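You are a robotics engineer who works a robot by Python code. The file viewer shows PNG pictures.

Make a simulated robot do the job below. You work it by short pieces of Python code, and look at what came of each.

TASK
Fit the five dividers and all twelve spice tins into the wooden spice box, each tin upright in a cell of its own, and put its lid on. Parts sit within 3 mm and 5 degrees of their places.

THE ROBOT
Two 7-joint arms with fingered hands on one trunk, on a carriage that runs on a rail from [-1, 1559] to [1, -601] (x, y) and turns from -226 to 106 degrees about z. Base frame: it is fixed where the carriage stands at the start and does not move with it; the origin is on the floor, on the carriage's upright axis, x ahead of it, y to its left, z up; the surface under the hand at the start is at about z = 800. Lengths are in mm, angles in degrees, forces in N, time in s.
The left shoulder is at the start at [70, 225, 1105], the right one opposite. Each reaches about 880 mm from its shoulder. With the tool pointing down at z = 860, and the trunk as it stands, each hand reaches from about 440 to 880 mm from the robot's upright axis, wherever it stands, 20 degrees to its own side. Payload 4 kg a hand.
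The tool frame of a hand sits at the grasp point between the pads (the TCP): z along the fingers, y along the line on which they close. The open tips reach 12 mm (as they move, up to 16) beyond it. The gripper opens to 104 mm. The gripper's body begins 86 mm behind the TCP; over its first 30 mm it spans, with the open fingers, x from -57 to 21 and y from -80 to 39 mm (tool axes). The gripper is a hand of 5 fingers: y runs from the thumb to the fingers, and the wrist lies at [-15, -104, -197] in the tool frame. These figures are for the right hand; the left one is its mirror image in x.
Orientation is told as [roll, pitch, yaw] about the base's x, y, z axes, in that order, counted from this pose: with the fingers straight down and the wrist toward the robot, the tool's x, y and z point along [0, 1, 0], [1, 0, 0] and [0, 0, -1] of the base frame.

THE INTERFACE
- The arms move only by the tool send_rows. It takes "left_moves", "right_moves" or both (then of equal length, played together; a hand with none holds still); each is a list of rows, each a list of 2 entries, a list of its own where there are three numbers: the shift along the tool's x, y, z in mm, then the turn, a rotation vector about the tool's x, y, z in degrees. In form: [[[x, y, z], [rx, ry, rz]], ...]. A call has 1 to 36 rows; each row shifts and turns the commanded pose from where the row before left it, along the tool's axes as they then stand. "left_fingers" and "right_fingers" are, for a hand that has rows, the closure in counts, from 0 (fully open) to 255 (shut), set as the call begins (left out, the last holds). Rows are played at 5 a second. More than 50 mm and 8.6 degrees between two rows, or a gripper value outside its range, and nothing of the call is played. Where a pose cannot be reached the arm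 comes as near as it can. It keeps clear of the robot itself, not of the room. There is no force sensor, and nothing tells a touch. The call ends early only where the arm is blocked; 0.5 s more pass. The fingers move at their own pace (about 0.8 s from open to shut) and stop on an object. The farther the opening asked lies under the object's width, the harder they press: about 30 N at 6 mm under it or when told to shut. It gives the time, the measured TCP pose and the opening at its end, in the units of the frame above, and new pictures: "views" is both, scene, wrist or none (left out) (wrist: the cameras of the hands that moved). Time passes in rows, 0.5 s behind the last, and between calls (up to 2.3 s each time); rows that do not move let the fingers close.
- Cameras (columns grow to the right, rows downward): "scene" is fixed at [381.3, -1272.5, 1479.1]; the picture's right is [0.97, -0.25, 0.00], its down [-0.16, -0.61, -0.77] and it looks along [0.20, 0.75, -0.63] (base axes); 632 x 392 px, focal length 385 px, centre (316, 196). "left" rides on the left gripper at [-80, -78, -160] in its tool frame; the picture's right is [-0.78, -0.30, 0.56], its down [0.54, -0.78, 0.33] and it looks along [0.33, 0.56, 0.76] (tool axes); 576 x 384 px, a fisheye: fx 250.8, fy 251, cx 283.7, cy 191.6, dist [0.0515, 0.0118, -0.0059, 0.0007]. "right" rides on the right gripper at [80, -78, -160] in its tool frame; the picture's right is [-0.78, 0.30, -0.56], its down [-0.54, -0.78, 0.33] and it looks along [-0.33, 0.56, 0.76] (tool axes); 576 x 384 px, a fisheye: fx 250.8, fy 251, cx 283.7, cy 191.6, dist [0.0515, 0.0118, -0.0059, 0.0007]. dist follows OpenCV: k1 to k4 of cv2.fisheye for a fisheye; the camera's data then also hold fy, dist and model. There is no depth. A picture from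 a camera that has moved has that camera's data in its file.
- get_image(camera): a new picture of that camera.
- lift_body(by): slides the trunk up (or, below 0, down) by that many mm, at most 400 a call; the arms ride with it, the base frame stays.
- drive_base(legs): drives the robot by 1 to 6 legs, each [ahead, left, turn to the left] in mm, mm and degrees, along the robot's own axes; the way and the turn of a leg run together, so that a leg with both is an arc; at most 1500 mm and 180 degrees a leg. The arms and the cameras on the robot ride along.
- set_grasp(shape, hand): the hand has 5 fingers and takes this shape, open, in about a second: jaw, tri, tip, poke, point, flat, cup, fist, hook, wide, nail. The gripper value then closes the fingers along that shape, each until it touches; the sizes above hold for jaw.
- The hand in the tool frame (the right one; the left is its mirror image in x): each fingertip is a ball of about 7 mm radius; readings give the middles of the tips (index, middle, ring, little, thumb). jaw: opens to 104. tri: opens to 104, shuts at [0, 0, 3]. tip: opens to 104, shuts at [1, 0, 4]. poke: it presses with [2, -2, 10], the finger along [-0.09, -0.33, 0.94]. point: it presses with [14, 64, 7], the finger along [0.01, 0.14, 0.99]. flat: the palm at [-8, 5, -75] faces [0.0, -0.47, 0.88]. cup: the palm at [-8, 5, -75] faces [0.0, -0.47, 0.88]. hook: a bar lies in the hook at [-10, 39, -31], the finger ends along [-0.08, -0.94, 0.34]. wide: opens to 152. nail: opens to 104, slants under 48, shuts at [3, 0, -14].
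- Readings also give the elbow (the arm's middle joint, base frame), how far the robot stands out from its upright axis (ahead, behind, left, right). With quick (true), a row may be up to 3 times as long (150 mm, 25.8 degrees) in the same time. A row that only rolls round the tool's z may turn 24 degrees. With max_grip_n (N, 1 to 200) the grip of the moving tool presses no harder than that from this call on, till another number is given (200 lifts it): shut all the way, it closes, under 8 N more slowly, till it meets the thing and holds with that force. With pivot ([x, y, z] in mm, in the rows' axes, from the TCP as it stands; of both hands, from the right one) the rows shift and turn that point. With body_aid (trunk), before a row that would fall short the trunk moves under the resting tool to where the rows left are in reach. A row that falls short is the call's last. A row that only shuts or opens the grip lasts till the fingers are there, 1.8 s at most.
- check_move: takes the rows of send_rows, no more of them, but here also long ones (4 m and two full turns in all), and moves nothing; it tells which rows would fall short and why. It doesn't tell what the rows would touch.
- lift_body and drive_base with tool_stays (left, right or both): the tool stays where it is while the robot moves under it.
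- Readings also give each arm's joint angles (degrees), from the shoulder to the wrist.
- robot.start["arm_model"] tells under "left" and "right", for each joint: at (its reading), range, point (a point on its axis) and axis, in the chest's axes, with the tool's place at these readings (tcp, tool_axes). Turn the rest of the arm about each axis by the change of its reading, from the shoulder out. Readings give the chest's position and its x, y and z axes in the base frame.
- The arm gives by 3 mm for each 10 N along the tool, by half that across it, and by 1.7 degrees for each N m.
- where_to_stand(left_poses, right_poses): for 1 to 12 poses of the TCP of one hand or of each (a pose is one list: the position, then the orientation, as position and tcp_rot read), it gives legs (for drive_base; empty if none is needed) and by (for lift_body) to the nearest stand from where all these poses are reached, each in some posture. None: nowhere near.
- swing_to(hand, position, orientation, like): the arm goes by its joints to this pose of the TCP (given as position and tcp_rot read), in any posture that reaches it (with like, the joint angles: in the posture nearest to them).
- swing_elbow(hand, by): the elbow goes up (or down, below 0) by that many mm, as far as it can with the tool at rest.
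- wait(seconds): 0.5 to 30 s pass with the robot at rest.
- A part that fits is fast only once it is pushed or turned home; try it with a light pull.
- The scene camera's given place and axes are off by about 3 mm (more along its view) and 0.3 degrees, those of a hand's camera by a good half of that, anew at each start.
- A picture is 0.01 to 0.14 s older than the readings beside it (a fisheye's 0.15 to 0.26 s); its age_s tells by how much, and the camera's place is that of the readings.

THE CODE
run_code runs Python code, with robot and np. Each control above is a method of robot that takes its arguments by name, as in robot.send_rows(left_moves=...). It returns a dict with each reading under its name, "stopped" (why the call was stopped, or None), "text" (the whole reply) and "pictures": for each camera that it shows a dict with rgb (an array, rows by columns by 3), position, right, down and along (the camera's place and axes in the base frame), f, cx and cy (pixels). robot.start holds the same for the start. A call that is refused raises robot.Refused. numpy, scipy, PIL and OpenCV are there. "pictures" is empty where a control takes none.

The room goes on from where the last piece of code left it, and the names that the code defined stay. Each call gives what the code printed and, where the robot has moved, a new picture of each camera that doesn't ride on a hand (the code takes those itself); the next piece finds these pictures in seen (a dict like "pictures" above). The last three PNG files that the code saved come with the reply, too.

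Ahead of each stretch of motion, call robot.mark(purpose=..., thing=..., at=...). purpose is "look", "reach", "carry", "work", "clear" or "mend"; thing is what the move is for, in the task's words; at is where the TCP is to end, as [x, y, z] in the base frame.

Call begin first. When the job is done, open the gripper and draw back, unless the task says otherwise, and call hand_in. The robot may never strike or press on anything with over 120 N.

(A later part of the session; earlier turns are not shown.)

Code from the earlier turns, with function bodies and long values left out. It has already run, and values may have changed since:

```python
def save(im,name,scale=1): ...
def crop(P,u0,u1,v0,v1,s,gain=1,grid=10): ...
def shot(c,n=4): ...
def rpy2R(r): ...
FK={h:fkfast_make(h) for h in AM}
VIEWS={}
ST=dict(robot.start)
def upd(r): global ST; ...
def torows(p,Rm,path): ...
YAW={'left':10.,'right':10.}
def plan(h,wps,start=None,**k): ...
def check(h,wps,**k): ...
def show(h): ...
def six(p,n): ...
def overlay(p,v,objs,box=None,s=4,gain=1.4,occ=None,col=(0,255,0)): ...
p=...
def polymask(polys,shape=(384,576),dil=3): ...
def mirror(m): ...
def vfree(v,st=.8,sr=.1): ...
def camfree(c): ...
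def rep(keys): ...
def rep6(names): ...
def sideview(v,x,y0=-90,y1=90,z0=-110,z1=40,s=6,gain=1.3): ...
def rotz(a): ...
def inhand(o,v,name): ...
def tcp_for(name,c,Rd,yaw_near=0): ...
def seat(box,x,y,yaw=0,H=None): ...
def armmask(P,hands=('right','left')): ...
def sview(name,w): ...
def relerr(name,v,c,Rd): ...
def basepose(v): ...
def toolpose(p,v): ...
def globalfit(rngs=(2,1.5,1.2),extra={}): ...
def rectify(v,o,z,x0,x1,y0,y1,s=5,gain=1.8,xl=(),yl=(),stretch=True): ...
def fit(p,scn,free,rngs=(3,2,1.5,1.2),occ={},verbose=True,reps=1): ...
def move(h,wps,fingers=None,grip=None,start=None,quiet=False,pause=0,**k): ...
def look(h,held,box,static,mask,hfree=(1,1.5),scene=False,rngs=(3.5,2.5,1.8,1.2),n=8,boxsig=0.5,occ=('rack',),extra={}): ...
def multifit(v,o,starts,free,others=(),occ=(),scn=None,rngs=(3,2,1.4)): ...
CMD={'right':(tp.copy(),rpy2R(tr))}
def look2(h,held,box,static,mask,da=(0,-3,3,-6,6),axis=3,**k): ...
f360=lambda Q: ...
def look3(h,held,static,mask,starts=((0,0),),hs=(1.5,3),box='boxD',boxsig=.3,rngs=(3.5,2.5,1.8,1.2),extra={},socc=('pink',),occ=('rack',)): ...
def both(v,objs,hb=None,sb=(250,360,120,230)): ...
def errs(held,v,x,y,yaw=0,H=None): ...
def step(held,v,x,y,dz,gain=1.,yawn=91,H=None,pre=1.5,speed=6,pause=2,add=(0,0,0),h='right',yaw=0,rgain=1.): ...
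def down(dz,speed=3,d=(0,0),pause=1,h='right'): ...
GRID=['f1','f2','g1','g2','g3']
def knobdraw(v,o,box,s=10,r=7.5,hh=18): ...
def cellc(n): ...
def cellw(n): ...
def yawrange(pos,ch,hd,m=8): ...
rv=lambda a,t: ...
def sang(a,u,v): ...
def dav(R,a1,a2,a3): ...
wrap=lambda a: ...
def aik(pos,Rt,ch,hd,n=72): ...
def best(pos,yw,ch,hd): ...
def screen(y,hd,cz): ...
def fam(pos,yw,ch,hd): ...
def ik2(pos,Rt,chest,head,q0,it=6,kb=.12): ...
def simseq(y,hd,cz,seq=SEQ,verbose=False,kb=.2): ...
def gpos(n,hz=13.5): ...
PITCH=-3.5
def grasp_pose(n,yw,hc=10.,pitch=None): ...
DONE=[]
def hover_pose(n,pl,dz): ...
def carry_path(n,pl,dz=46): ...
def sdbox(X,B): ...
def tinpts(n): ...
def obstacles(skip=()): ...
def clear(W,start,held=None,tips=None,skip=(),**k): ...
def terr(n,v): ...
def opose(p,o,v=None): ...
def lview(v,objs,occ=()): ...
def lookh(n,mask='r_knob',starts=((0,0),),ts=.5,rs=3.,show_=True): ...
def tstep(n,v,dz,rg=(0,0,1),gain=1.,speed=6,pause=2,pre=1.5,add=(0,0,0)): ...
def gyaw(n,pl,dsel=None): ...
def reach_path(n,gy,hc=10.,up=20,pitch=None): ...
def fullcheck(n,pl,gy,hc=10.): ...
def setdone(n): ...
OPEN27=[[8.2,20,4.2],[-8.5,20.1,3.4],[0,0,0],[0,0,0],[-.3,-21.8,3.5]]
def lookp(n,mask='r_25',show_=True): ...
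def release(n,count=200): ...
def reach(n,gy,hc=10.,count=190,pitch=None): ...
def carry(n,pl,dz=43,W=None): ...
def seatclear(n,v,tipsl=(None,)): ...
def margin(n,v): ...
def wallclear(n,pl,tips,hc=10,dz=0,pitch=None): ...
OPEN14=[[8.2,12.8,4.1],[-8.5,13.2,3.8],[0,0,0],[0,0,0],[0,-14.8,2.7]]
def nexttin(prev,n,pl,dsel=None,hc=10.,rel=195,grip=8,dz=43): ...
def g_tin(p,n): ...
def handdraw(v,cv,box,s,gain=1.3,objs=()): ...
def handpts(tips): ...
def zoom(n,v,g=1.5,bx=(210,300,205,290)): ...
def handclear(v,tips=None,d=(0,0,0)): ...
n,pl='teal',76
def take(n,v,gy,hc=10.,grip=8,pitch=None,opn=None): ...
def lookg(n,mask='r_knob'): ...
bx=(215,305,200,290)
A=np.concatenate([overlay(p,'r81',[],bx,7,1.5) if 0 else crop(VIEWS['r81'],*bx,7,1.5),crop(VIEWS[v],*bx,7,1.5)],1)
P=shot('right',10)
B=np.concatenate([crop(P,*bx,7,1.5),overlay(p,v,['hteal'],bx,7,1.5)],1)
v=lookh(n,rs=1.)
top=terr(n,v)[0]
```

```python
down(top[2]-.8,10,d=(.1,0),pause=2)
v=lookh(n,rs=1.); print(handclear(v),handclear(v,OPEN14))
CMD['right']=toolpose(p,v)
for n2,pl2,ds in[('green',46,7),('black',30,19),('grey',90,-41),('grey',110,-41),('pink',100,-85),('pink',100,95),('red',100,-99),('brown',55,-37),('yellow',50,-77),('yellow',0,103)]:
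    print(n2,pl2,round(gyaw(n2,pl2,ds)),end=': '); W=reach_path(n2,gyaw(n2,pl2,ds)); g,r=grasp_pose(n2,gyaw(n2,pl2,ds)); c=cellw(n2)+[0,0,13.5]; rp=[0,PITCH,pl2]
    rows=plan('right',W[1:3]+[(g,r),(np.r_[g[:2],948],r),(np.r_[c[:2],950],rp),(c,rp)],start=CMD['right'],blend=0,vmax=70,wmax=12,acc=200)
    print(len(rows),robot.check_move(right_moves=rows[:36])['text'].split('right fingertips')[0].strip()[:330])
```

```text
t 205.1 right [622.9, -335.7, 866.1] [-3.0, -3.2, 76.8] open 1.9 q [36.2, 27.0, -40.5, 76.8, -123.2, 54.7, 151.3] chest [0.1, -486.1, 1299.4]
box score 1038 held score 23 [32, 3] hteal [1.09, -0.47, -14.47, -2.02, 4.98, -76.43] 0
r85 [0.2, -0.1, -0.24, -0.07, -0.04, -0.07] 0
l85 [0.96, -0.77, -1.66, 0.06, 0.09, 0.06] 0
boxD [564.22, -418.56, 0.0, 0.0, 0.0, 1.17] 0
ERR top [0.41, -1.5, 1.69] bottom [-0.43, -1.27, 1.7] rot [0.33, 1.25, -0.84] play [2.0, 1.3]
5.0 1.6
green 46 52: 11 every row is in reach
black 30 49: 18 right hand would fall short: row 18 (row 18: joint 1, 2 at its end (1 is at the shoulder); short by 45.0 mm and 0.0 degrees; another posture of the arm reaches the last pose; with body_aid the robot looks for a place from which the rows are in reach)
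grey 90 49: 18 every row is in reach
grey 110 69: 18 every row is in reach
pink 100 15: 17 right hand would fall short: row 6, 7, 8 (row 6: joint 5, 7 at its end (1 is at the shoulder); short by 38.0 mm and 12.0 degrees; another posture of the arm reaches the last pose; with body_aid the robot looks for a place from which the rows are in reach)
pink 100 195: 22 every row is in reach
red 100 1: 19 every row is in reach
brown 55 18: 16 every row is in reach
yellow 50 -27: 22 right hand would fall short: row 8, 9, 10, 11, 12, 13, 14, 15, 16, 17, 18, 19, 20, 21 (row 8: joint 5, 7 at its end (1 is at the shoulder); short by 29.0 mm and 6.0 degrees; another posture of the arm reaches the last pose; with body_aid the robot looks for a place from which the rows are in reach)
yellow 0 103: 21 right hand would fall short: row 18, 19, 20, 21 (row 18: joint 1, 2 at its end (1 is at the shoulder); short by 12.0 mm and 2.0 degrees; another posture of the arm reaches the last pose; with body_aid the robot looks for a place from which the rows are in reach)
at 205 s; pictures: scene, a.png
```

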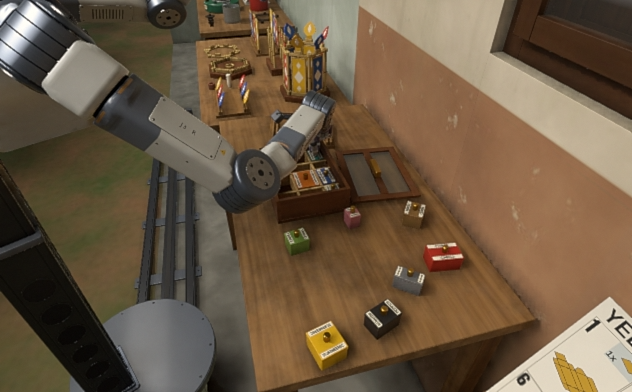

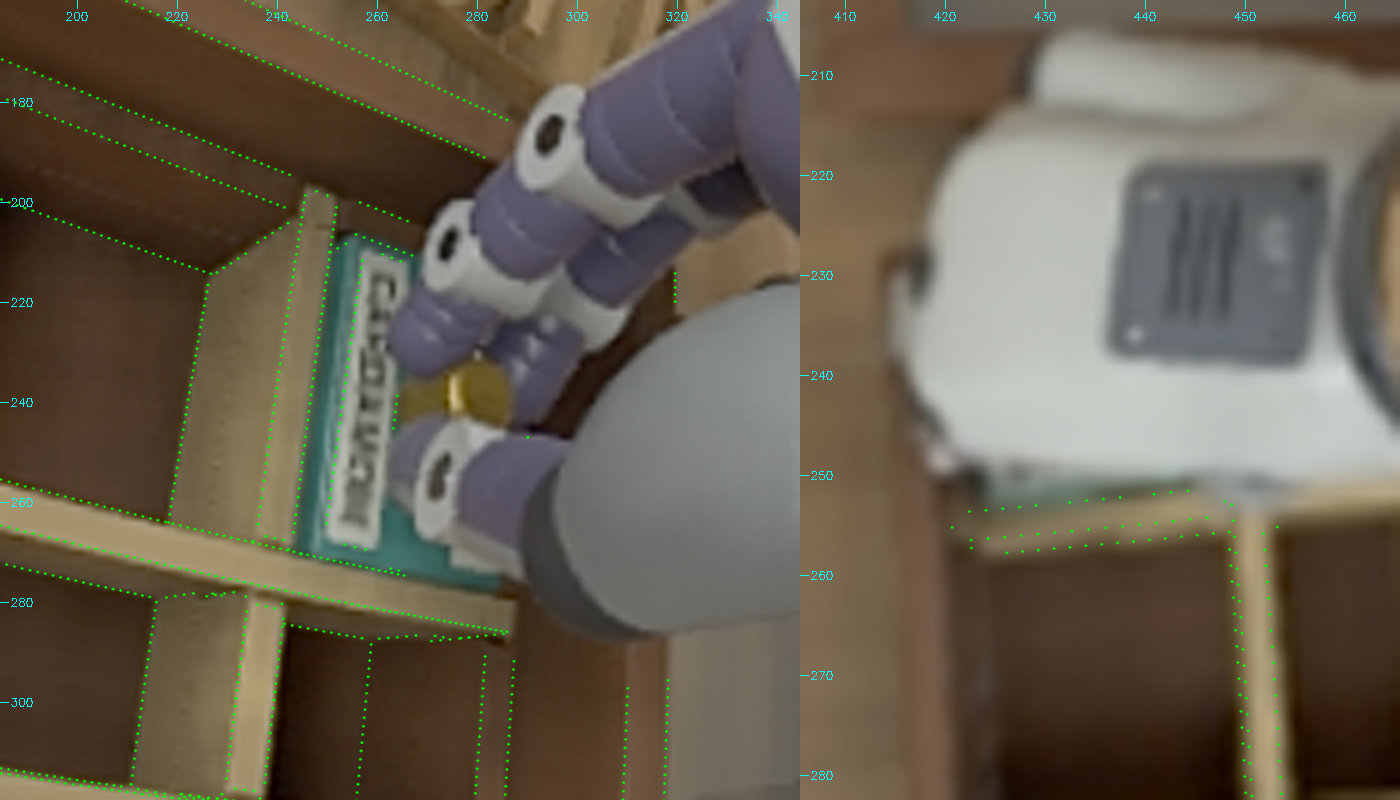

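```python
def nexttin(prev,n,pl,dsel=None,hc=10.,rel=200,grip=8,dz=43,swing=None):
    gy=gyaw(n,pl,dsel); release(prev,rel); o0=six(p,n)
    if swing is None: reach(n,gy,hc,count=rel)
    else: swing(n,gy)
    return grab(n,pl,dsel,hc,rel,grip,dz,o0)
def grab(n,pl,dsel,hc=10.,rel=200,grip=8,dz=43,o0=None):
    o0=six(p,n) if o0 is None else o0; gy=gyaw(n,pl,dsel)
    v=lookp(n,'r_15' if rel>210 else 'r_25',show_=False); T,Q=toolpose(p,v); g,r=grasp_pose(n,gy,hc); print('off',(g-T).round(1))
    A=overlay(p,v,[n,'boxD'],(200,340,170,320),4,1.3)
    if np.abs(six(p,n)-o0).max()<2.5 and np.abs(g-T)[:2].max()<4 and fit.score>120 and not ST.get('stopped'):
        v=take(n,v,gyaw(n,pl,dsel),hc,grip=grip,opn=200 if rel>210 else None); A=np.concatenate([A,overlay(p,v,[n,'boxD'],(200,340,170,320),4,1.3)],1)
        W=carry_path(n,pl,dz); print('place at',W[-1][1].round(1)); clear(W,CMD['right'],n,blend=18); print(check('right',W,start=CMD['right'],blend=18) and '')
    else: print('NOT TAKEN')
    P=shot('left',6); B=crop(P,405,545,190,340,4,1.4); save(np.concatenate([A,B],1),'a.png'); return v
v=nexttin(n,'grey',105,-41,rel=223); n,pl='grey',105
```

```text
t 206.4 right [622.9, -335.7, 866.4] [-3.0, -3.3, 76.8] open 14.8 q [36.2, 27.0, -40.5, 76.8, -123.2, 54.7, 151.3] chest [0.1, -486.1, 1299.4]
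[[9.3, 13.4, 3.8], [-8.3, 14.0, 4.1], [-24.3, -7.3, -59.2], [-37.2, -6.7, -65.2], [0.3, -15.4, 3.4]]
t 210.6 right [702.1, -813.1, 873.3] [-0.1, -3.5, 64.2] open 14.7 q [17.7, 60.0, -12.0, 49.7, -76.1, 66.0, 99.2] chest [0.1, -486.1, 1299.4]
r86 [0.81, 0.26, -0.05, 0.01, -0.04, -0.15] 0
grey [704.54, -811.93, 0.0, 0.0, 0.0, -40.22] 0
score 528
off [ -0.4  -0.5 -21.2]
t 213.5 right [702.2, -813.5, 853.0] [-0.1, -3.5, 64.2] open 5.3 q [19.5, 57.8, -13.0, 45.5, -76.6, 65.7, 95.9] chest [0.1, -486.0, 1299.4]
[[7.7, 7.5, 4.1], [-8.8, 9.2, 4.3], [-24.4, -7.0, -59.9], [-35.8, -7.7, -66.1], [0.0, -11.4, 2.2]]
score 51 spin -5.6
r87 [0.11, -0.52, -0.26, 0.01, -0.13, -0.22] 0
grey [704.2, -812.6, 0.0, -0.51, 0.1, -45.82] 0
hgrey [0.68, -0.52, -13.6, -3.92, -0.86, -109.81] 0
place at [ -0.5  -4.  111. ]
hand {} tin {'sblue': np.float64(14.2), 'sorange': np.float64(10.3), 'f2': np.float64(7.2), 'f1': np.float64(6.7), 'g2': np.float64(7.0), 'g1': np.float64(6.9), 'spurple': np.float64(10.6), 'steal': np.float64(14.1)}
17 rows: every row is in reach
right fingertips at the last pose, as now bent (base frame): [[557.0, -382.0, 903.0], [572.0, -375.0, 903.0], [594.0, -388.0, 966.0], [605.0, -386.0, 972.0], [572.0, -398.0, 903.0]]
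at 213 s; pictures: scene, a.png
```

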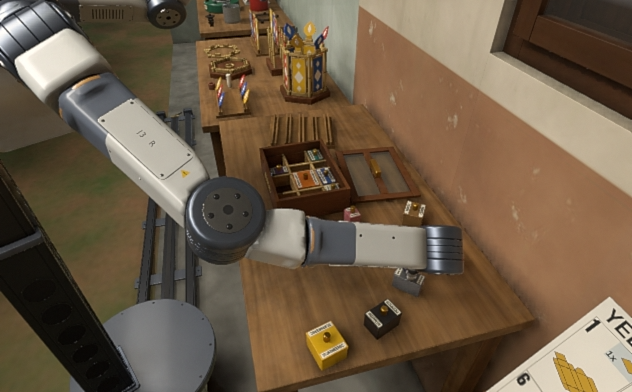

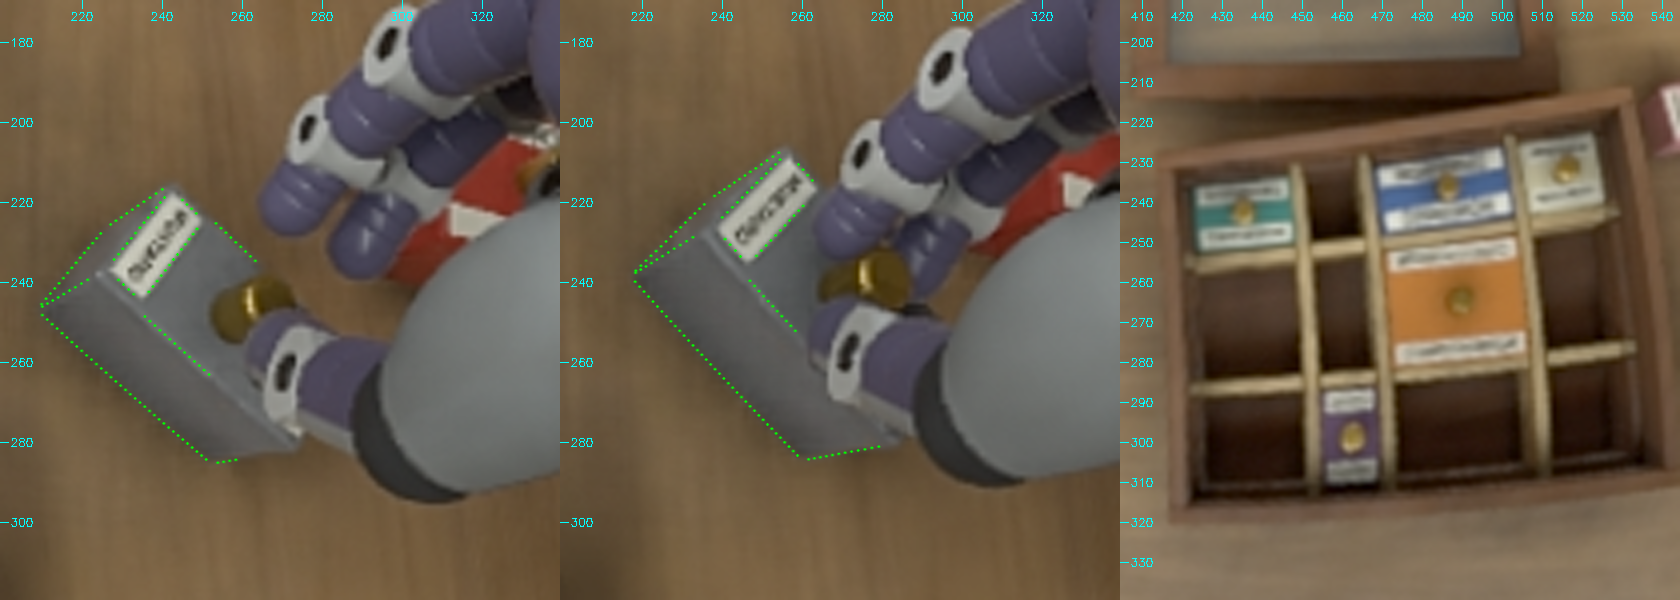

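```python
pl=111; v=carry(n,pl); margin(n,v)
```

```text
t 217.4 right [567.0, -388.0, 907.4] [-0.4, -3.9, 111.4] open 5.2 q [37.7, 33.5, -38.7, 80.5, -97.6, 74.9, 116.7] chest [0.2, -486.2, 1299.7]
[[8.8, 7.0, 3.7], [-9.3, 8.5, 3.9], [-26.0, -4.6, -65.2], [-37.7, -4.7, -70.4], [-0.2, -11.6, 2.8]]
box score 1236 held score 51 [83] hgrey [0.52, -0.88, -13.59, -3.99, -1.79, -109.66] 0
r88 [0.04, 0.81, -0.85, -0.05, -0.0, -0.04] 0
l88 [1.16, -0.69, -1.19, 0.1, 0.13, 0.11] 0
boxD [564.27, -418.53, 0.0, 0.0, 0.0, 1.21] 0
ERR top [-1.71, -1.2, 42.64] bottom [-1.1, -1.37, 42.64] rot [-0.26, -0.9, 0.38] play [1.6, 1.8]
margin [0.4 0.2]
at 217 s; pictures: scene, a.png
```

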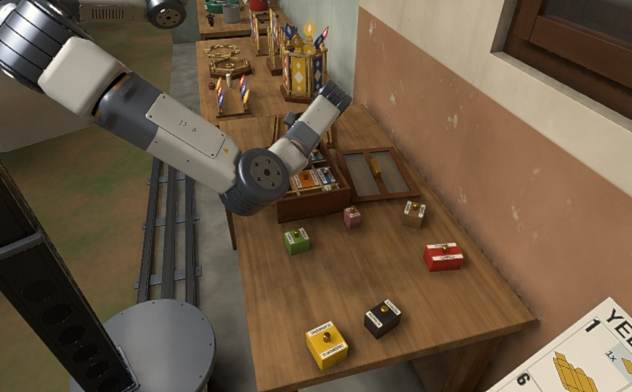

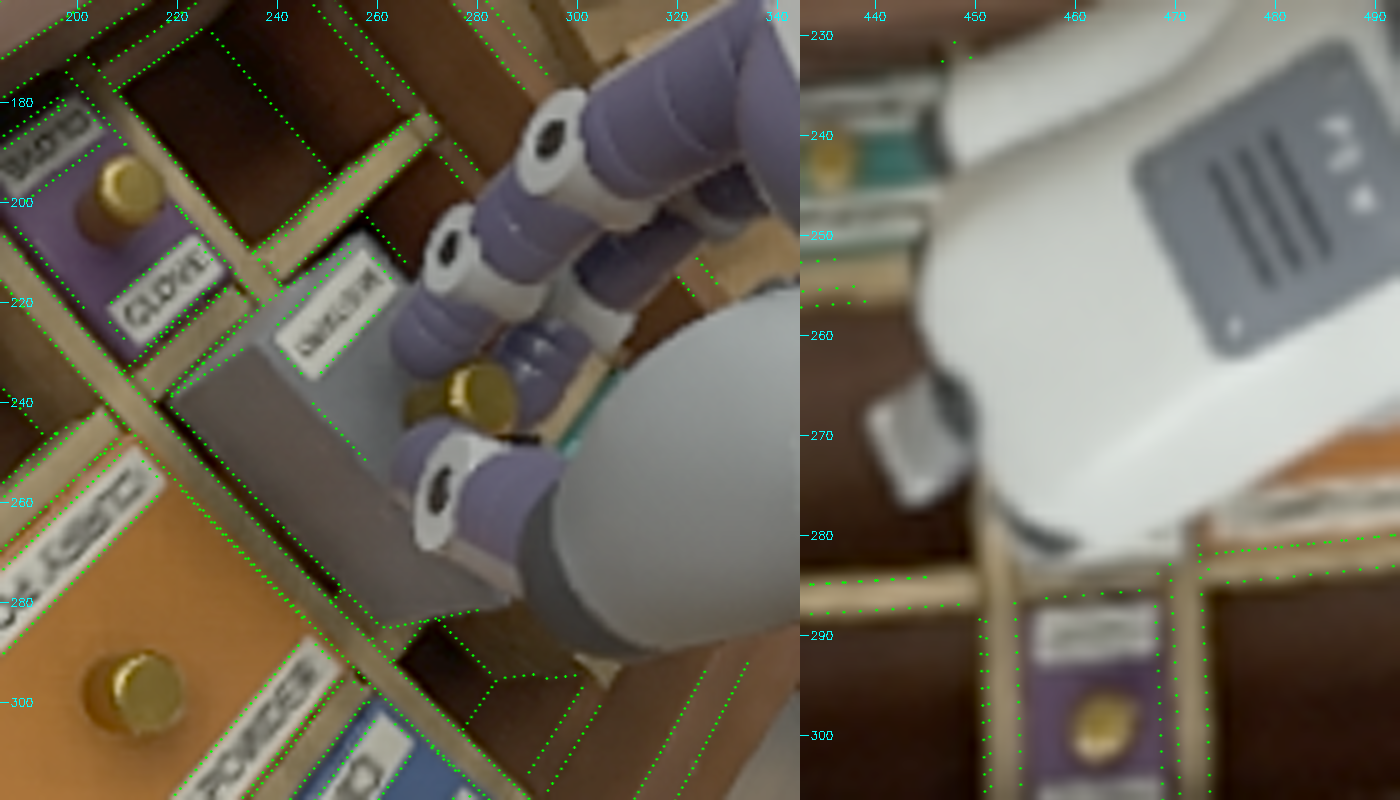

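```python
tstep(n,v,29.5,rg=(0,0,0),gain=.9,pre=3,speed=5); v=lookh(n,rs=1.); top=terr(n,v)[0]
```

```text
t 218.7 right [568.1, -385.6, 892.6] [-0.4, -3.9, 111.4] open 5.0 q [37.3, 32.8, -39.1, 78.5, -97.8, 73.9, 115.0] chest [0.2, -486.0, 1299.7]
box score 1279 held score 32 [58, 2] hgrey [0.37, -0.44, -13.7, -3.87, 0.12, -109.43] 0
r89 [-0.13, 0.33, -0.24, -0.06, -0.0, -0.03] 0
l89 [1.35, -0.76, -1.46, 0.05, 0.13, 0.07] 0
boxD [564.33, -418.5, 0.0, 0.0, 0.0, 1.22] 0
ERR top [-0.76, -0.36, 28.8] bottom [-1.47, -0.47, 28.81] rot [-0.14, 1.05, 0.69] play [1.6, 1.8]
ERR top [-0.76, -0.36, 28.8] bottom [-1.47, -0.47, 28.81] rot [-0.14, 1.05, 0.69] play [1.6, 1.8]
at 219 s; pictures: scene, a.png
```

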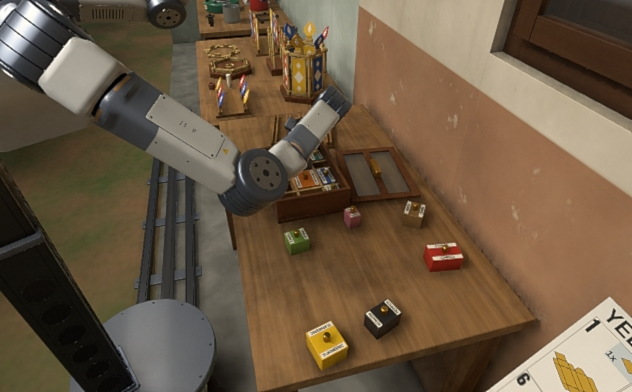

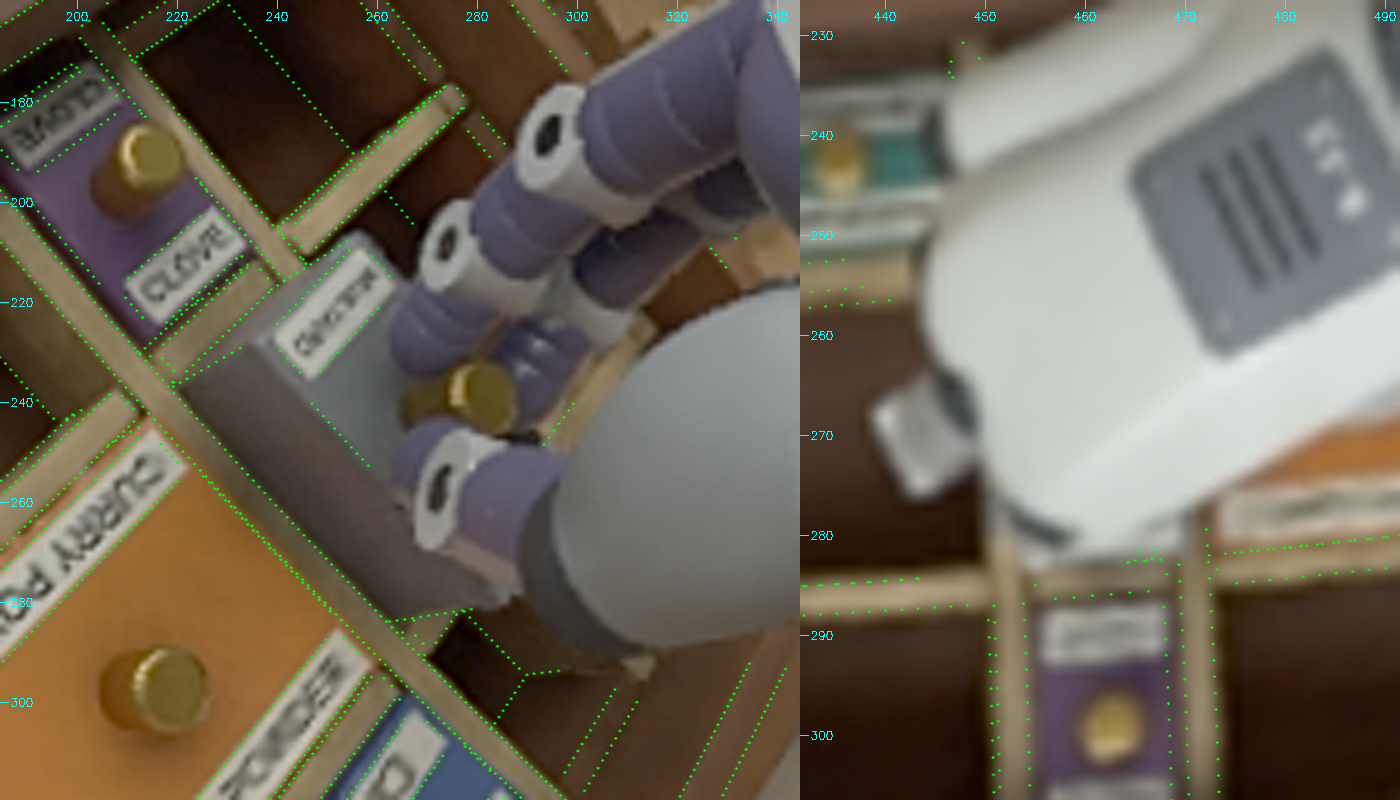

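```python
down(top[2]-.2,10,d=(.6,.3),pause=2)
v=lookh(n,rs=1.,show_=False); save(overlay(p,v,['h'+n]+GRID,(200,340,170,320),4,1.5),'a.png')
CMD['right']=toolpose(p,v)
def chain(seq,verbose=True):
    W=[]; T,Q=CMD['right']; W.append((np.r_[T[:2],922],f360(Q))); tags=['up']
    for n2,pl2,ds in seq:
        g,r=grasp_pose(n2,gyaw(n2,pl2,ds)); c=cellw(n2)+[0,0,13.5]; rp=[0,PITCH,pl2]
        W+=[(np.r_[g[:2],915],r),(g,r),(np.r_[g[:2],948],r),(np.r_[c[:2],950],rp),(c,rp),(np.r_[c[:2],922],rp)]; tags+=[n2]*6
    path=[]; a,ra=T,f360(Q); tg=[]
    for (b,rb_),t in zip(W,tags):
        k=int(np.ceil(np.abs(np.array(rb_)-ra).max()/35+1e-6))
        for j in range(1,k+1): path.append((a+(b-a)*j/k,rpy2R(ra+(np.array(rb_)-ra)*j/k))); tg.append(t)
        a,ra=b,np.array(rb_,float)
    rows=torows(T,Q,path)
    try: txt=robot.check_move(right_moves=rows[:36])['text'].split('right fingertips')[0].strip()
    except Exception as e: txt='REFUSED '+str(e)
    if verbose: print([s[:2] for s in seq],len(rows),txt[:200])
    return 'every row' in txt
R_,P_,G_,K_,B_,Y_=('red',100,-99),('pink',100,-85),('green',46,7),('black',35,19),('brown',55,-37),('yellow',52,-77)
for s_ in(R_,P_,G_,K_,B_,Y_,('red',125,-99),('pink',118,-85),('black',45,19)): chain([s_])
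```

```text
t 220.0 right [570.2, -384.4, 865.7] [-0.5, -4.0, 111.3] open 5.1 q [36.3, 31.2, -39.8, 74.6, -98.2, 71.8, 111.5] chest [0.1, -486.1, 1299.8]
box score 1278 held score 14 [33, 1] hgrey [0.33, -0.61, -13.91, -3.79, 0.47, -109.43] 0
r90 [-0.64, -0.25, -0.7, -0.08, 0.06, -0.03] 0
l90 [1.54, -0.69, -1.46, 0.06, 0.15, 0.07] 0
boxD [564.38, -418.51, 0.0, 0.0, 0.0, 1.2] 0
ERR top [0.23, 0.79, 0.55] bottom [-0.72, 0.77, 0.56] rot [-0.01, 1.41, 0.67] play [1.6, 1.8]
[('red', 100)] 12 every row is in reach
[('pink', 100)] 11 right hand would fall short: row 4, 5, 6 (row 4: joint 5, 7 at its end (1 is at the shoulder); short by 12.0 mm and 6.0 degrees; another posture of the arm reaches the last pose; with body_aid the rob
[('green', 46)] 8 every row is in reach
[('black', 35)] 8 every row is in reach
[('brown', 55)] 10 every row is in reach
[('yellow', 52)] 12 right hand would fall short: row 8, 9, 10 (row 8: joint 5, 7 at its end (1 is at the shoulder); short by 26.0 mm and 3.0 degrees; another posture of the arm reaches the last pose; with body_aid the ro
[('red', 125)] 11 every row is in reach
[('pink', 118)] 11 every row is in reach
[('black', 45)] 8 every row is in reach
at 220 s; pictures: scene, a.png
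```

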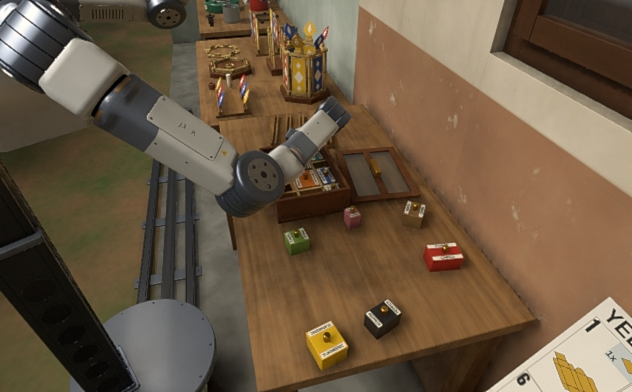

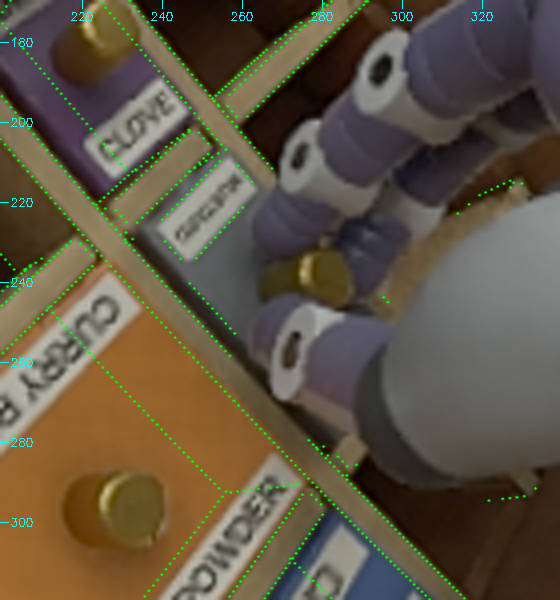

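```python
ch=np.array(ST['chest position']); hd=np.degrees(np.arctan2(ST['chest axes'][0][1],ST['chest axes'][0][0])); qc=np.array(ST['right_joint angles'])
T,Q=CMD['right']; qa=ik2(np.r_[T[:2],940],Q,ch,hd,qc,8,0)[0]; print(qa.round())
for n2,pl2,ds in(R_,P_,G_,K_,B_,Y_):
    g,r=grasp_pose(n2,gyaw(n2,pl2,ds)); qs,mg=aik(np.r_[g[:2],925],rpy2R(r),ch,hd,120); k=(qs[:,5]<-30)&(mg>25)&(qs[:,2]<-25)&(qs[:,1]<85)&(qs[:,0]>0)
    if not k.any(): print(n2,'none'); continue
    qs=qs[k]; qb=qs[np.argmin(((qs-qa)**2).sum(1)+4*(qs[:,2]+50)**2)]; out=[]
    for f in np.linspace(0,1,7):
        a,b,_,_=FK['right'](qa+(qb-qa)*f); out.append(np.r_[rotz(hd)@a+ch,np.degrees(np.arccos(-(rotz(hd)@b)[2,2]))].round().astype(int).tolist())
    print(n2,qb.round().tolist(),out)
```

```text
[ 41.  35. -40.  83. -96.  76. 120.]
red [41.0, 66.0, -50.0, 66.0, 56.0, -40.0, 31.0] [[569, -385, 940, 4], [603, -352, 989, 28], [683, -365, 1040, 46], [783, -435, 1060, 52], [856, -550, 1035, 44], [865, -675, 978, 27], [808, -770, 925, 3]]
pink [32.0, 69.0, -53.0, 107.0, 31.0, -53.0, 61.0] [[569, -385, 940, 4], [574, -339, 995, 28], [606, -329, 1054, 45], [658, -356, 1081, 52], [705, -416, 1059, 47], [711, -499, 995, 29], [653, -592, 925, 3]]
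green none
black none
brown [47.0, 55.0, -51.0, 68.0, 54.0, -44.0, 21.0] [[569, -385, 940, 4], [599, -332, 1000, 30], [673, -325, 1062, 49], [770, -373, 1087, 56], [845, -460, 1057, 48], [860, -553, 990, 29], [808, -622, 925, 3]]
yellow none
at 220 s; pictures: none, as the robot has not moved
```

```python
release(n,200)
n,pl='pink',100; gy=gyaw(n,pl,-85); g,r=grasp_pose(n,gy); T,Q=CMD['right']
robot.mark(purpose='reach',thing='pink spice tin',at=g.round(1).tolist())
move('right',[(np.r_[T[:2],938],f360(Q),30)],start=(T,Q),blend=0)
try:
    rr=upd(robot.swing_to(hand='right',position=[float(g[0]),float(g[1]),918.],orientation=[0,PITCH,float(gy)],like=[32,68,-53,106,31,-53,61])); YAW['right']=gy; show('right'); print(rr['text'][:200])
except Exception as e: print('REFUSED',e)
P=shot('right',4); save(P['rgb'],'a.png',1.5)
```

```text
t 221.3 right [570.1, -384.5, 865.7] [-0.4, -3.9, 111.4] open 23.5 q [36.3, 31.3, -39.8, 74.6, -98.2, 71.8, 111.5] chest [0.1, -486.1, 1299.7]
[[8.1, 20.0, 3.3], [-8.7, 18.3, 3.7], [-25.2, -6.6, -58.1], [-36.8, -8.2, -63.0], [0.7, -19.2, 3.1]]
t 222.7 right [568.7, -387.1, 938.1] [-0.4, -3.9, 111.4] open 23.5 q [40.2, 34.7, -38.7, 83.1, -96.5, 77.0, 120.0] chest [0.1, -486.1, 1299.7]
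t 226.2 right [651.4, -591.1, 917.9] [-0.1, -3.6, 15.0] open 23.2 q [31.5, 68.1, -53.3, 106.5, 29.9, -52.4, 61.6] chest [0.2, -486.0, 1299.7]
t: 226.2
left_position: [571.0, -233.3, 1266.7]
left_tcp_rot: [0.0, 0.0, 26.2]
left_opening: 103.4
left_shape: jaw
left_fingertips: [[-5.8, 58.4, 4.3], [11.4, 59.3, 3.8], [28.6, 60.1, -0.2], [43.2, 57
at 226 s; pictures: scene, a.png
```

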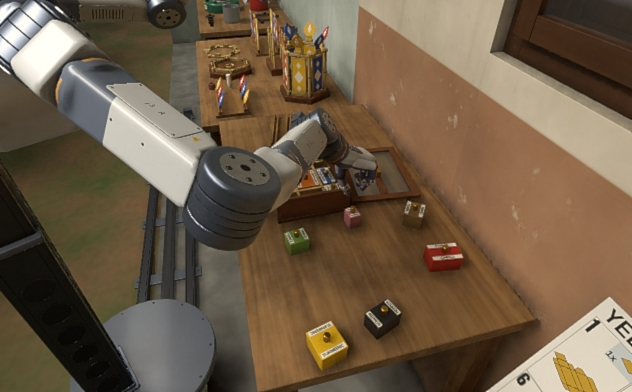

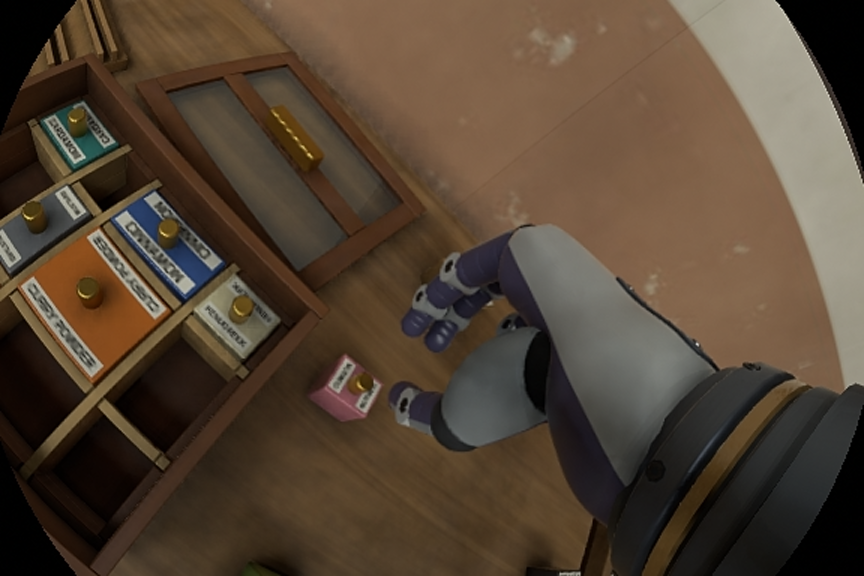

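```python
v=lookp(n,show_=False); T,Q=toolpose(p,v); gy=gyaw(n,pl,-85); g,r=grasp_pose(n,gy); print('off',(g-T).round(1),r,f360(Q))
clear([(g,r,20)],(T,Q),blend=0)
A=overlay(p,v,[n,'boxD'],(190,330,170,320),4,1.3)
r=np.where(np.abs(r-f360(Q))<[.5,.5,1.5],f360(Q),r)
move('right',[(g+[0,0,15],r,24),(g,r,10)],start=(T,Q),blend=0); CMD['right']=(g,rpy2R(r))
upd(robot.send_rows(right_moves=[[[0,0,0],[0,0,0]]]*3,right_fingers=255,max_grip_n=8,views='none')); show('right'); print(ST['right_fingertips'])
v=lookg(n); save(np.concatenate([A,overlay(p,v,[n,'boxD'],(200,340,170,320),4,1.3)],1),'a.png')
W=carry_path(n,pl,43); print('place at',W[-1][1].round(1)); clear(W,CMD['right'],n,blend=18); check('right',W,start=CMD['right'],blend=18);
```

```text
r91 [1.39, -1.56, -0.07, 0.06, -0.04, -0.03] 0
pink [654.57, -592.61, 0.0, 0.0, 0.0, 95.53] 0
score 844
off [ -0.4   0.6 -65.2] [ 0.  -3.5 14.3] [-0.1 -3.6 15. ]
hand {'pink': np.float64(3.5)} tin {}
t 227.6 right [651.9, -590.9, 852.3] [-0.1, -3.6, 15.0] open 23.2 q [26.7, 62.6, -54.4, 98.9, 22.4, -46.5, 64.1] chest [0.3, -486.1, 1299.7]
t 229.3 right [652.3, -592.3, 852.8] [-0.1, -3.6, 15.0] open 2.9 q [26.7, 62.7, -54.4, 98.9, 22.4, -46.6, 64.1] chest [0.1, -486.1, 1299.7]
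[[8.0, 5.8, 4.3], [-9.1, 8.8, 4.9], [-24.8, -7.0, -59.9], [-35.6, -7.6, -66.1], [1.3, -11.6, 3.0]]
score 41 spin -11.7
r92 [0.03, 0.3, -0.61, 0.02, 0.0, 0.06] 0
pink [654.21, -592.94, 0.0, 0.26, -0.24, 83.86] 0
hpink [0.18, -1.92, -13.32, 3.72, 1.01, 68.86] 0
place at [ -0.4  -3.8 112.4]
hand {} tin {'boxD': np.float64(3.8), 'f2': np.float64(7.2), 'g1': np.float64(7.0), 'g2': np.float64(7.0), 'sgrey': np.float64(10.7), 'sorange': np.float64(14.2), 'sblue': np.float64(10.3), 'steal': np.float64(10.2)}
19 rows: every row is in reach
right fingertips at the last pose, as now bent (base frame): [[614.0, -381.0, 903.0], [628.0, -372.0, 904.0], [651.0, -385.0, 967.0], [661.0, -381.0, 973.0], [627.0, -395.0, 903.0]]
at 229 s; pictures: scene, a.png
```

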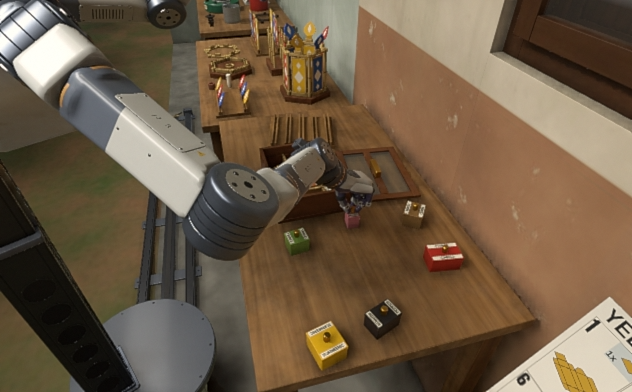

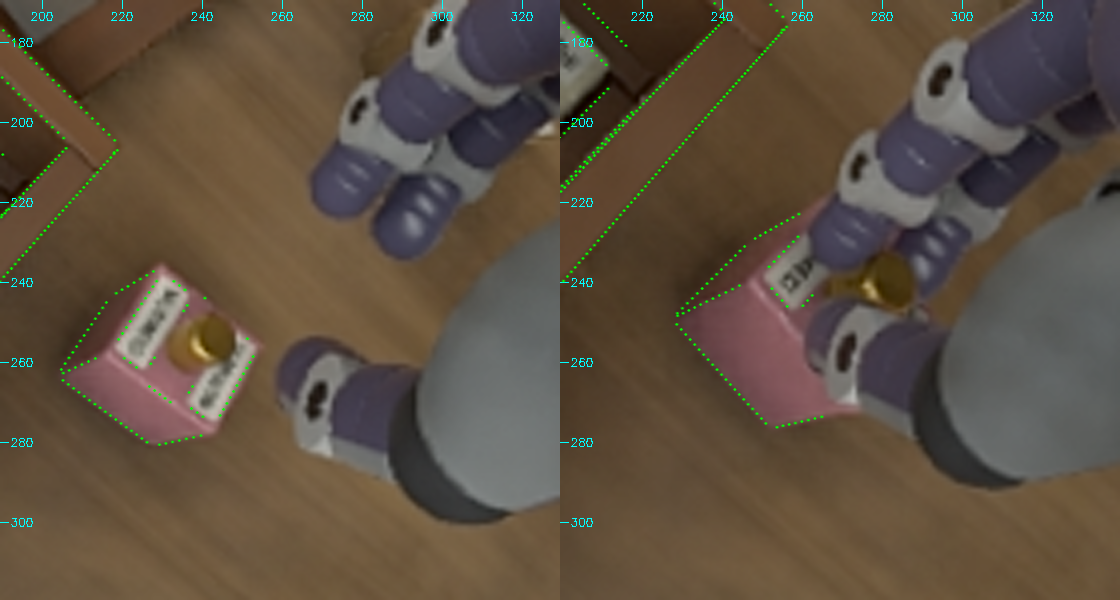

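```python
pl=112; W=carry_path(n,pl,43); T,Q=CMD['right']; W[0]=(np.r_[T[:2],930],W[0][1],30); W[1]=(W[1][0]+[0,0,2],W[1][1])
clear(W,CMD['right'],n,blend=18); r=check('right',W,start=CMD['right'],blend=18)
if 'every row' in r['text']: v=carry(n,pl,W=W); margin(n,v)
```

```text
hand {} tin {'boxD': np.float64(7.4), 'f2': np.float64(7.2), 'g1': np.float64(7.0), 'g2': np.float64(7.0), 'sgrey': np.float64(10.7), 'sorange': np.float64(14.2), 'sblue': np.float64(10.3), 'steal': np.float64(10.2)}
19 rows: every row is in reach
right fingertips at the last pose, as now bent (base frame): [[614.0, -381.0, 904.0], [628.0, -372.0, 904.0], [650.0, -385.0, 967.0], [661.0, -381.0, 973.0], [627.0, -395.0, 903.0]]
t 233.7 right [622.2, -384.3, 907.3] [-0.3, -4.1, 112.3] open 2.9 q [54.6, 35.3, -60.7, 63.6, 101.1, -67.6, -74.0] chest [0.9, -487.2, 1301.9]
[[8.0, 5.8, 4.3], [-9.1, 8.8, 4.9], [-24.7, -4.1, -65.6], [-37.1, -5.0, -69.2], [-0.1, -12.4, 2.5]]
box score 1506 held score 41 [48, 9, 1] hpink [-0.13, -2.66, -13.2, 3.62, 0.23, 70.07] 0
r93 [1.05, -0.1, -0.63, -0.04, -0.01, -0.02] 0
l93 [2.11, -0.74, -1.86, 0.04, 0.21, 0.08] 0
boxD [564.46, -418.48, 0.0, 0.0, 0.0, 1.23] 0
ERR top [0.22, 0.55, 43.16] bottom [-0.37, 0.72, 43.17] rot [0.27, 0.86, 1.14] play [2.0, 1.8]
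margin [1.4 0.7]
at 234 s; pictures: scene, a.png
```

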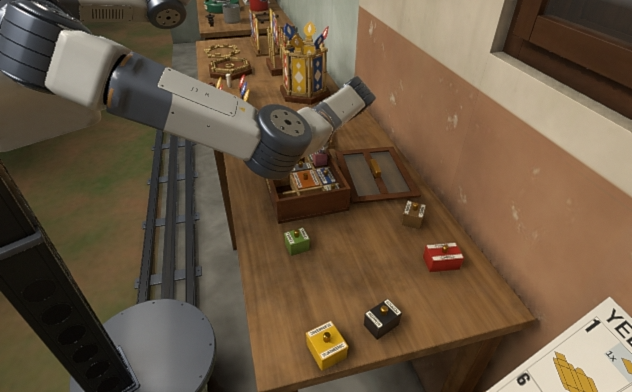

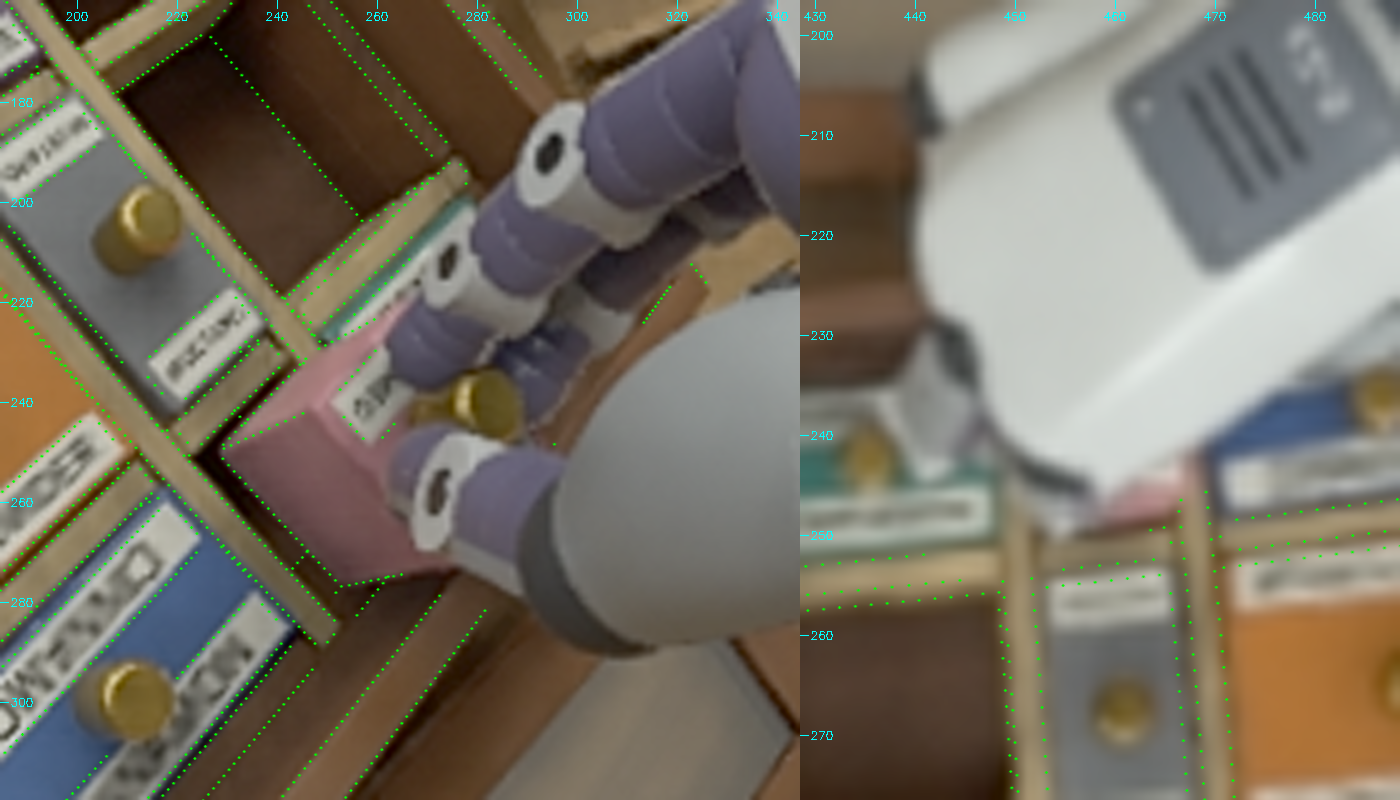

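```python
def entered(n,v,z0,dzc):
    top=terr(n,v)[0]; s=six(p,'h'+n); ok=abs(s[2]-z0[2])<1.2 and top[2]<dzc+2.2 and np.abs(s[3:5]-z0[3:5]).max()<3 and not ST.get('stopped'); print('entered',ok); return ok,top
s0=six(p,'h'+n); tstep(n,v,29.5,rg=(0,0,0),gain=.8,pre=3,speed=5); v=lookh(n,rs=1.,show_=False); A=overlay(p,v,['h'+n]+GRID,(200,340,170,320),4,1.5,occ=['boxD']+['s'+o for o in DONE])
ok,top=entered(n,v,s0,29.5)
for dz in(0,3): print(dz,[handclear(v,t,(0,0,dz-top[2])) for t in(None,OPEN14,OPEN27)])
if ok:
    down(top[2]-.3,10,d=-.6*top[:2],pause=2); v=lookh(n,rs=1.,show_=False); A=np.concatenate([A,overlay(p,v,['h'+n]+GRID,(200,340,170,320),4,1.5,occ=['boxD']+['s'+o for o in DONE])],1)
    CMD['right']=toolpose(p,v)
    for s_ in(R_,G_,K_,B_,Y_): chain([s_])
save(A,'a.png')
```

```text
t 235.0 right [623.1, -386.0, 894.2] [-0.3, -4.1, 112.3] open 2.9 q [53.7, 34.4, -60.6, 61.6, 101.0, -67.1, -75.8] chest [1.0, -487.2, 1301.9]
box score 1562 held score 31 [33, 9, 1] hpink [-0.22, -3.04, -13.25, 3.34, 0.36, 69.74] 0
r94 [1.2, 0.74, -1.27, -0.05, -0.01, -0.05] 0
l94 [2.02, -0.87, -1.41, 0.07, 0.22, 0.12] 0
boxD [564.53, -418.47, 0.0, 0.0, 0.0, 1.25] 0
ERR top [0.94, -0.03, 28.88] bottom [0.4, 0.31, 28.88] rot [0.52, 0.79, 0.76] play [2.0, 1.8]
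ERR top [0.94, -0.03, 28.88] bottom [0.4, 0.31, 28.88] rot [0.52, 0.79, 0.76] play [2.0, 1.8]
entered True
0 [9.7, 8.9, 6.2]
3 [9.7, 8.9, 6.2]
t 236.3 right [622.2, -382.8, 865.0] [-0.3, -4.1, 112.3] open 2.9 q [52.0, 32.2, -60.2, 57.3, 100.7, -66.0, -79.4] chest [0.8, -487.2, 1301.9]
box score 1547 held score 7 [9, 3] hpink [-0.27, -3.16, -13.27, 3.31, 0.28, 69.81] 0
r95 [1.61, -0.25, -0.52, -0.0, 0.02, -0.0] 0
l95 [2.16, -0.8, -1.88, 0.06, 0.18, 0.05] 0
boxD [564.61, -418.47, 0.0, 0.0, 0.0, 1.24] 0
ERR top [0.9, 1.05, 1.24] bottom [0.3, 1.46, 1.25] rot [0.62, 0.88, 0.8] play [2.0, 1.8]
[('red', 100)] 12 every row is in reach
[('green', 46)] 8 every row is in reach
[('black', 35)] 8 every row is in reach
[('brown', 55)] 10 every row is in reach
[('yellow', 52)] 12 every row is in reach
at 236 s; pictures: scene, a.png
```

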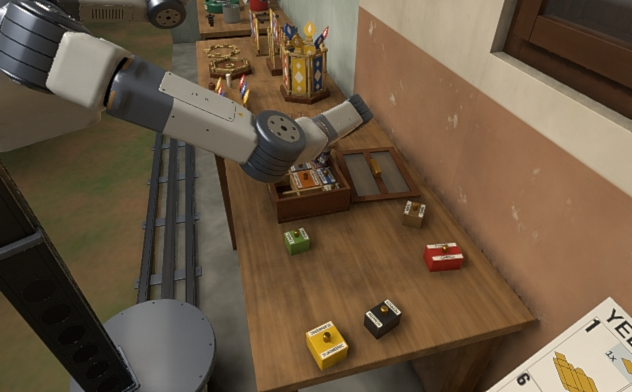

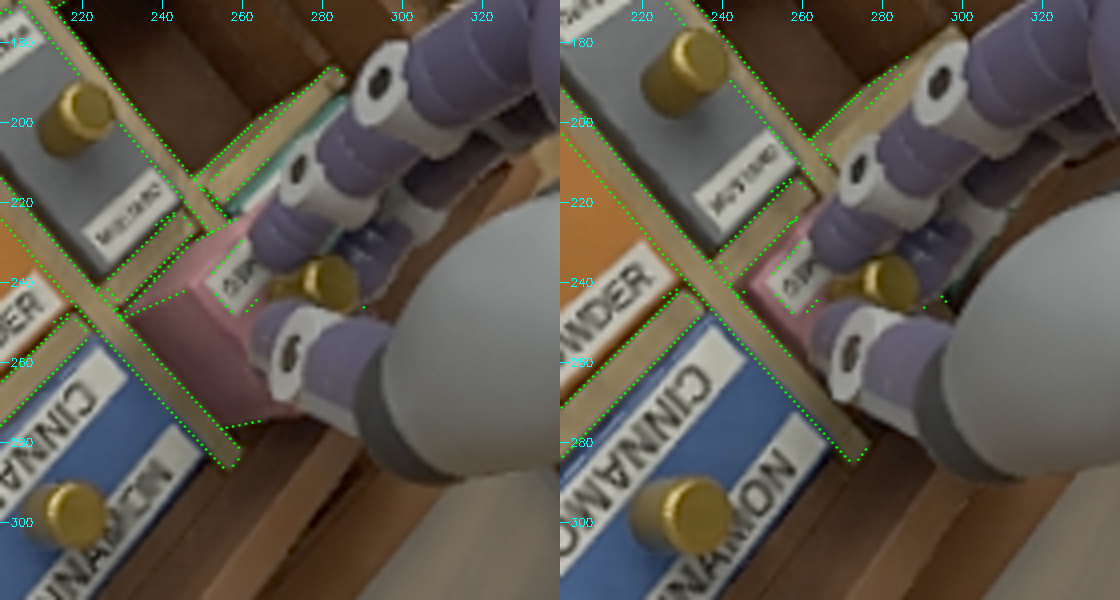

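```python
v=nexttin(n,'green',42,7,rel=205); n,pl='green',42
```

```text
t 237.6 right [622.3, -383.1, 864.6] [-0.3, -4.1, 112.3] open 19.4 q [52.0, 32.2, -60.2, 57.3, 100.7, -66.0, -79.5] chest [1.0, -487.2, 1301.9]
[[9.0, 17.1, 3.5], [-9.2, 17.4, 3.5], [-24.8, -7.9, -57.5], [-36.6, -6.8, -63.9], [-0.4, -18.0, 2.8]]
t 241.0 right [499.0, -640.3, 874.0] [-0.1, -3.5, 48.3] open 19.4 q [13.3, 88.2, -61.6, 119.5, 11.1, -17.4, 62.2] chest [-0.4, -486.4, 1299.3]
r96 [0.57, -1.23, -0.41, -0.0, -0.0, 0.05] 0
green [501.66, -639.17, 0.0, 0.0, 0.0, 8.3] 0
score 572
off [  0.    2.  -21.5]
t 243.6 right [498.4, -638.0, 852.6] [-0.1, -3.8, 48.4] open 2.6 q [12.1, 84.9, -61.7, 116.7, 7.7, -17.3, 63.5] chest [-0.6, -487.2, 1299.6]
[[9.5, 4.6, 4.2], [-9.0, 8.5, 4.0], [-24.2, -6.8, -60.4], [-35.0, -8.0, -65.7], [0.3, -11.7, 3.4]]
score 59 spin 0.2
r97 [0.34, -0.52, -0.37, -0.13, 0.13, 0.03] 0
green [501.19, -639.02, 0.0, -0.11, 0.76, 8.52] 0
hgreen [0.09, -1.64, -13.31, -2.28, 3.52, -39.93] 0
place at [-0.5 -4.2 41.1]
hand {} tin {'boxD': np.float64(6.2), 'f1': np.float64(6.7), 'g3': np.float64(7.0), 'sorange': np.float64(14.3)}
10 rows: every row is in reach
right fingertips at the last pose, as now bent (base frame): [[505.0, -499.0, 902.0], [521.0, -509.0, 902.0], [515.0, -534.0, 965.0], [522.0, -543.0, 971.0], [499.0, -516.0, 902.0]]
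at 244 s; pictures: scene, a.png
```

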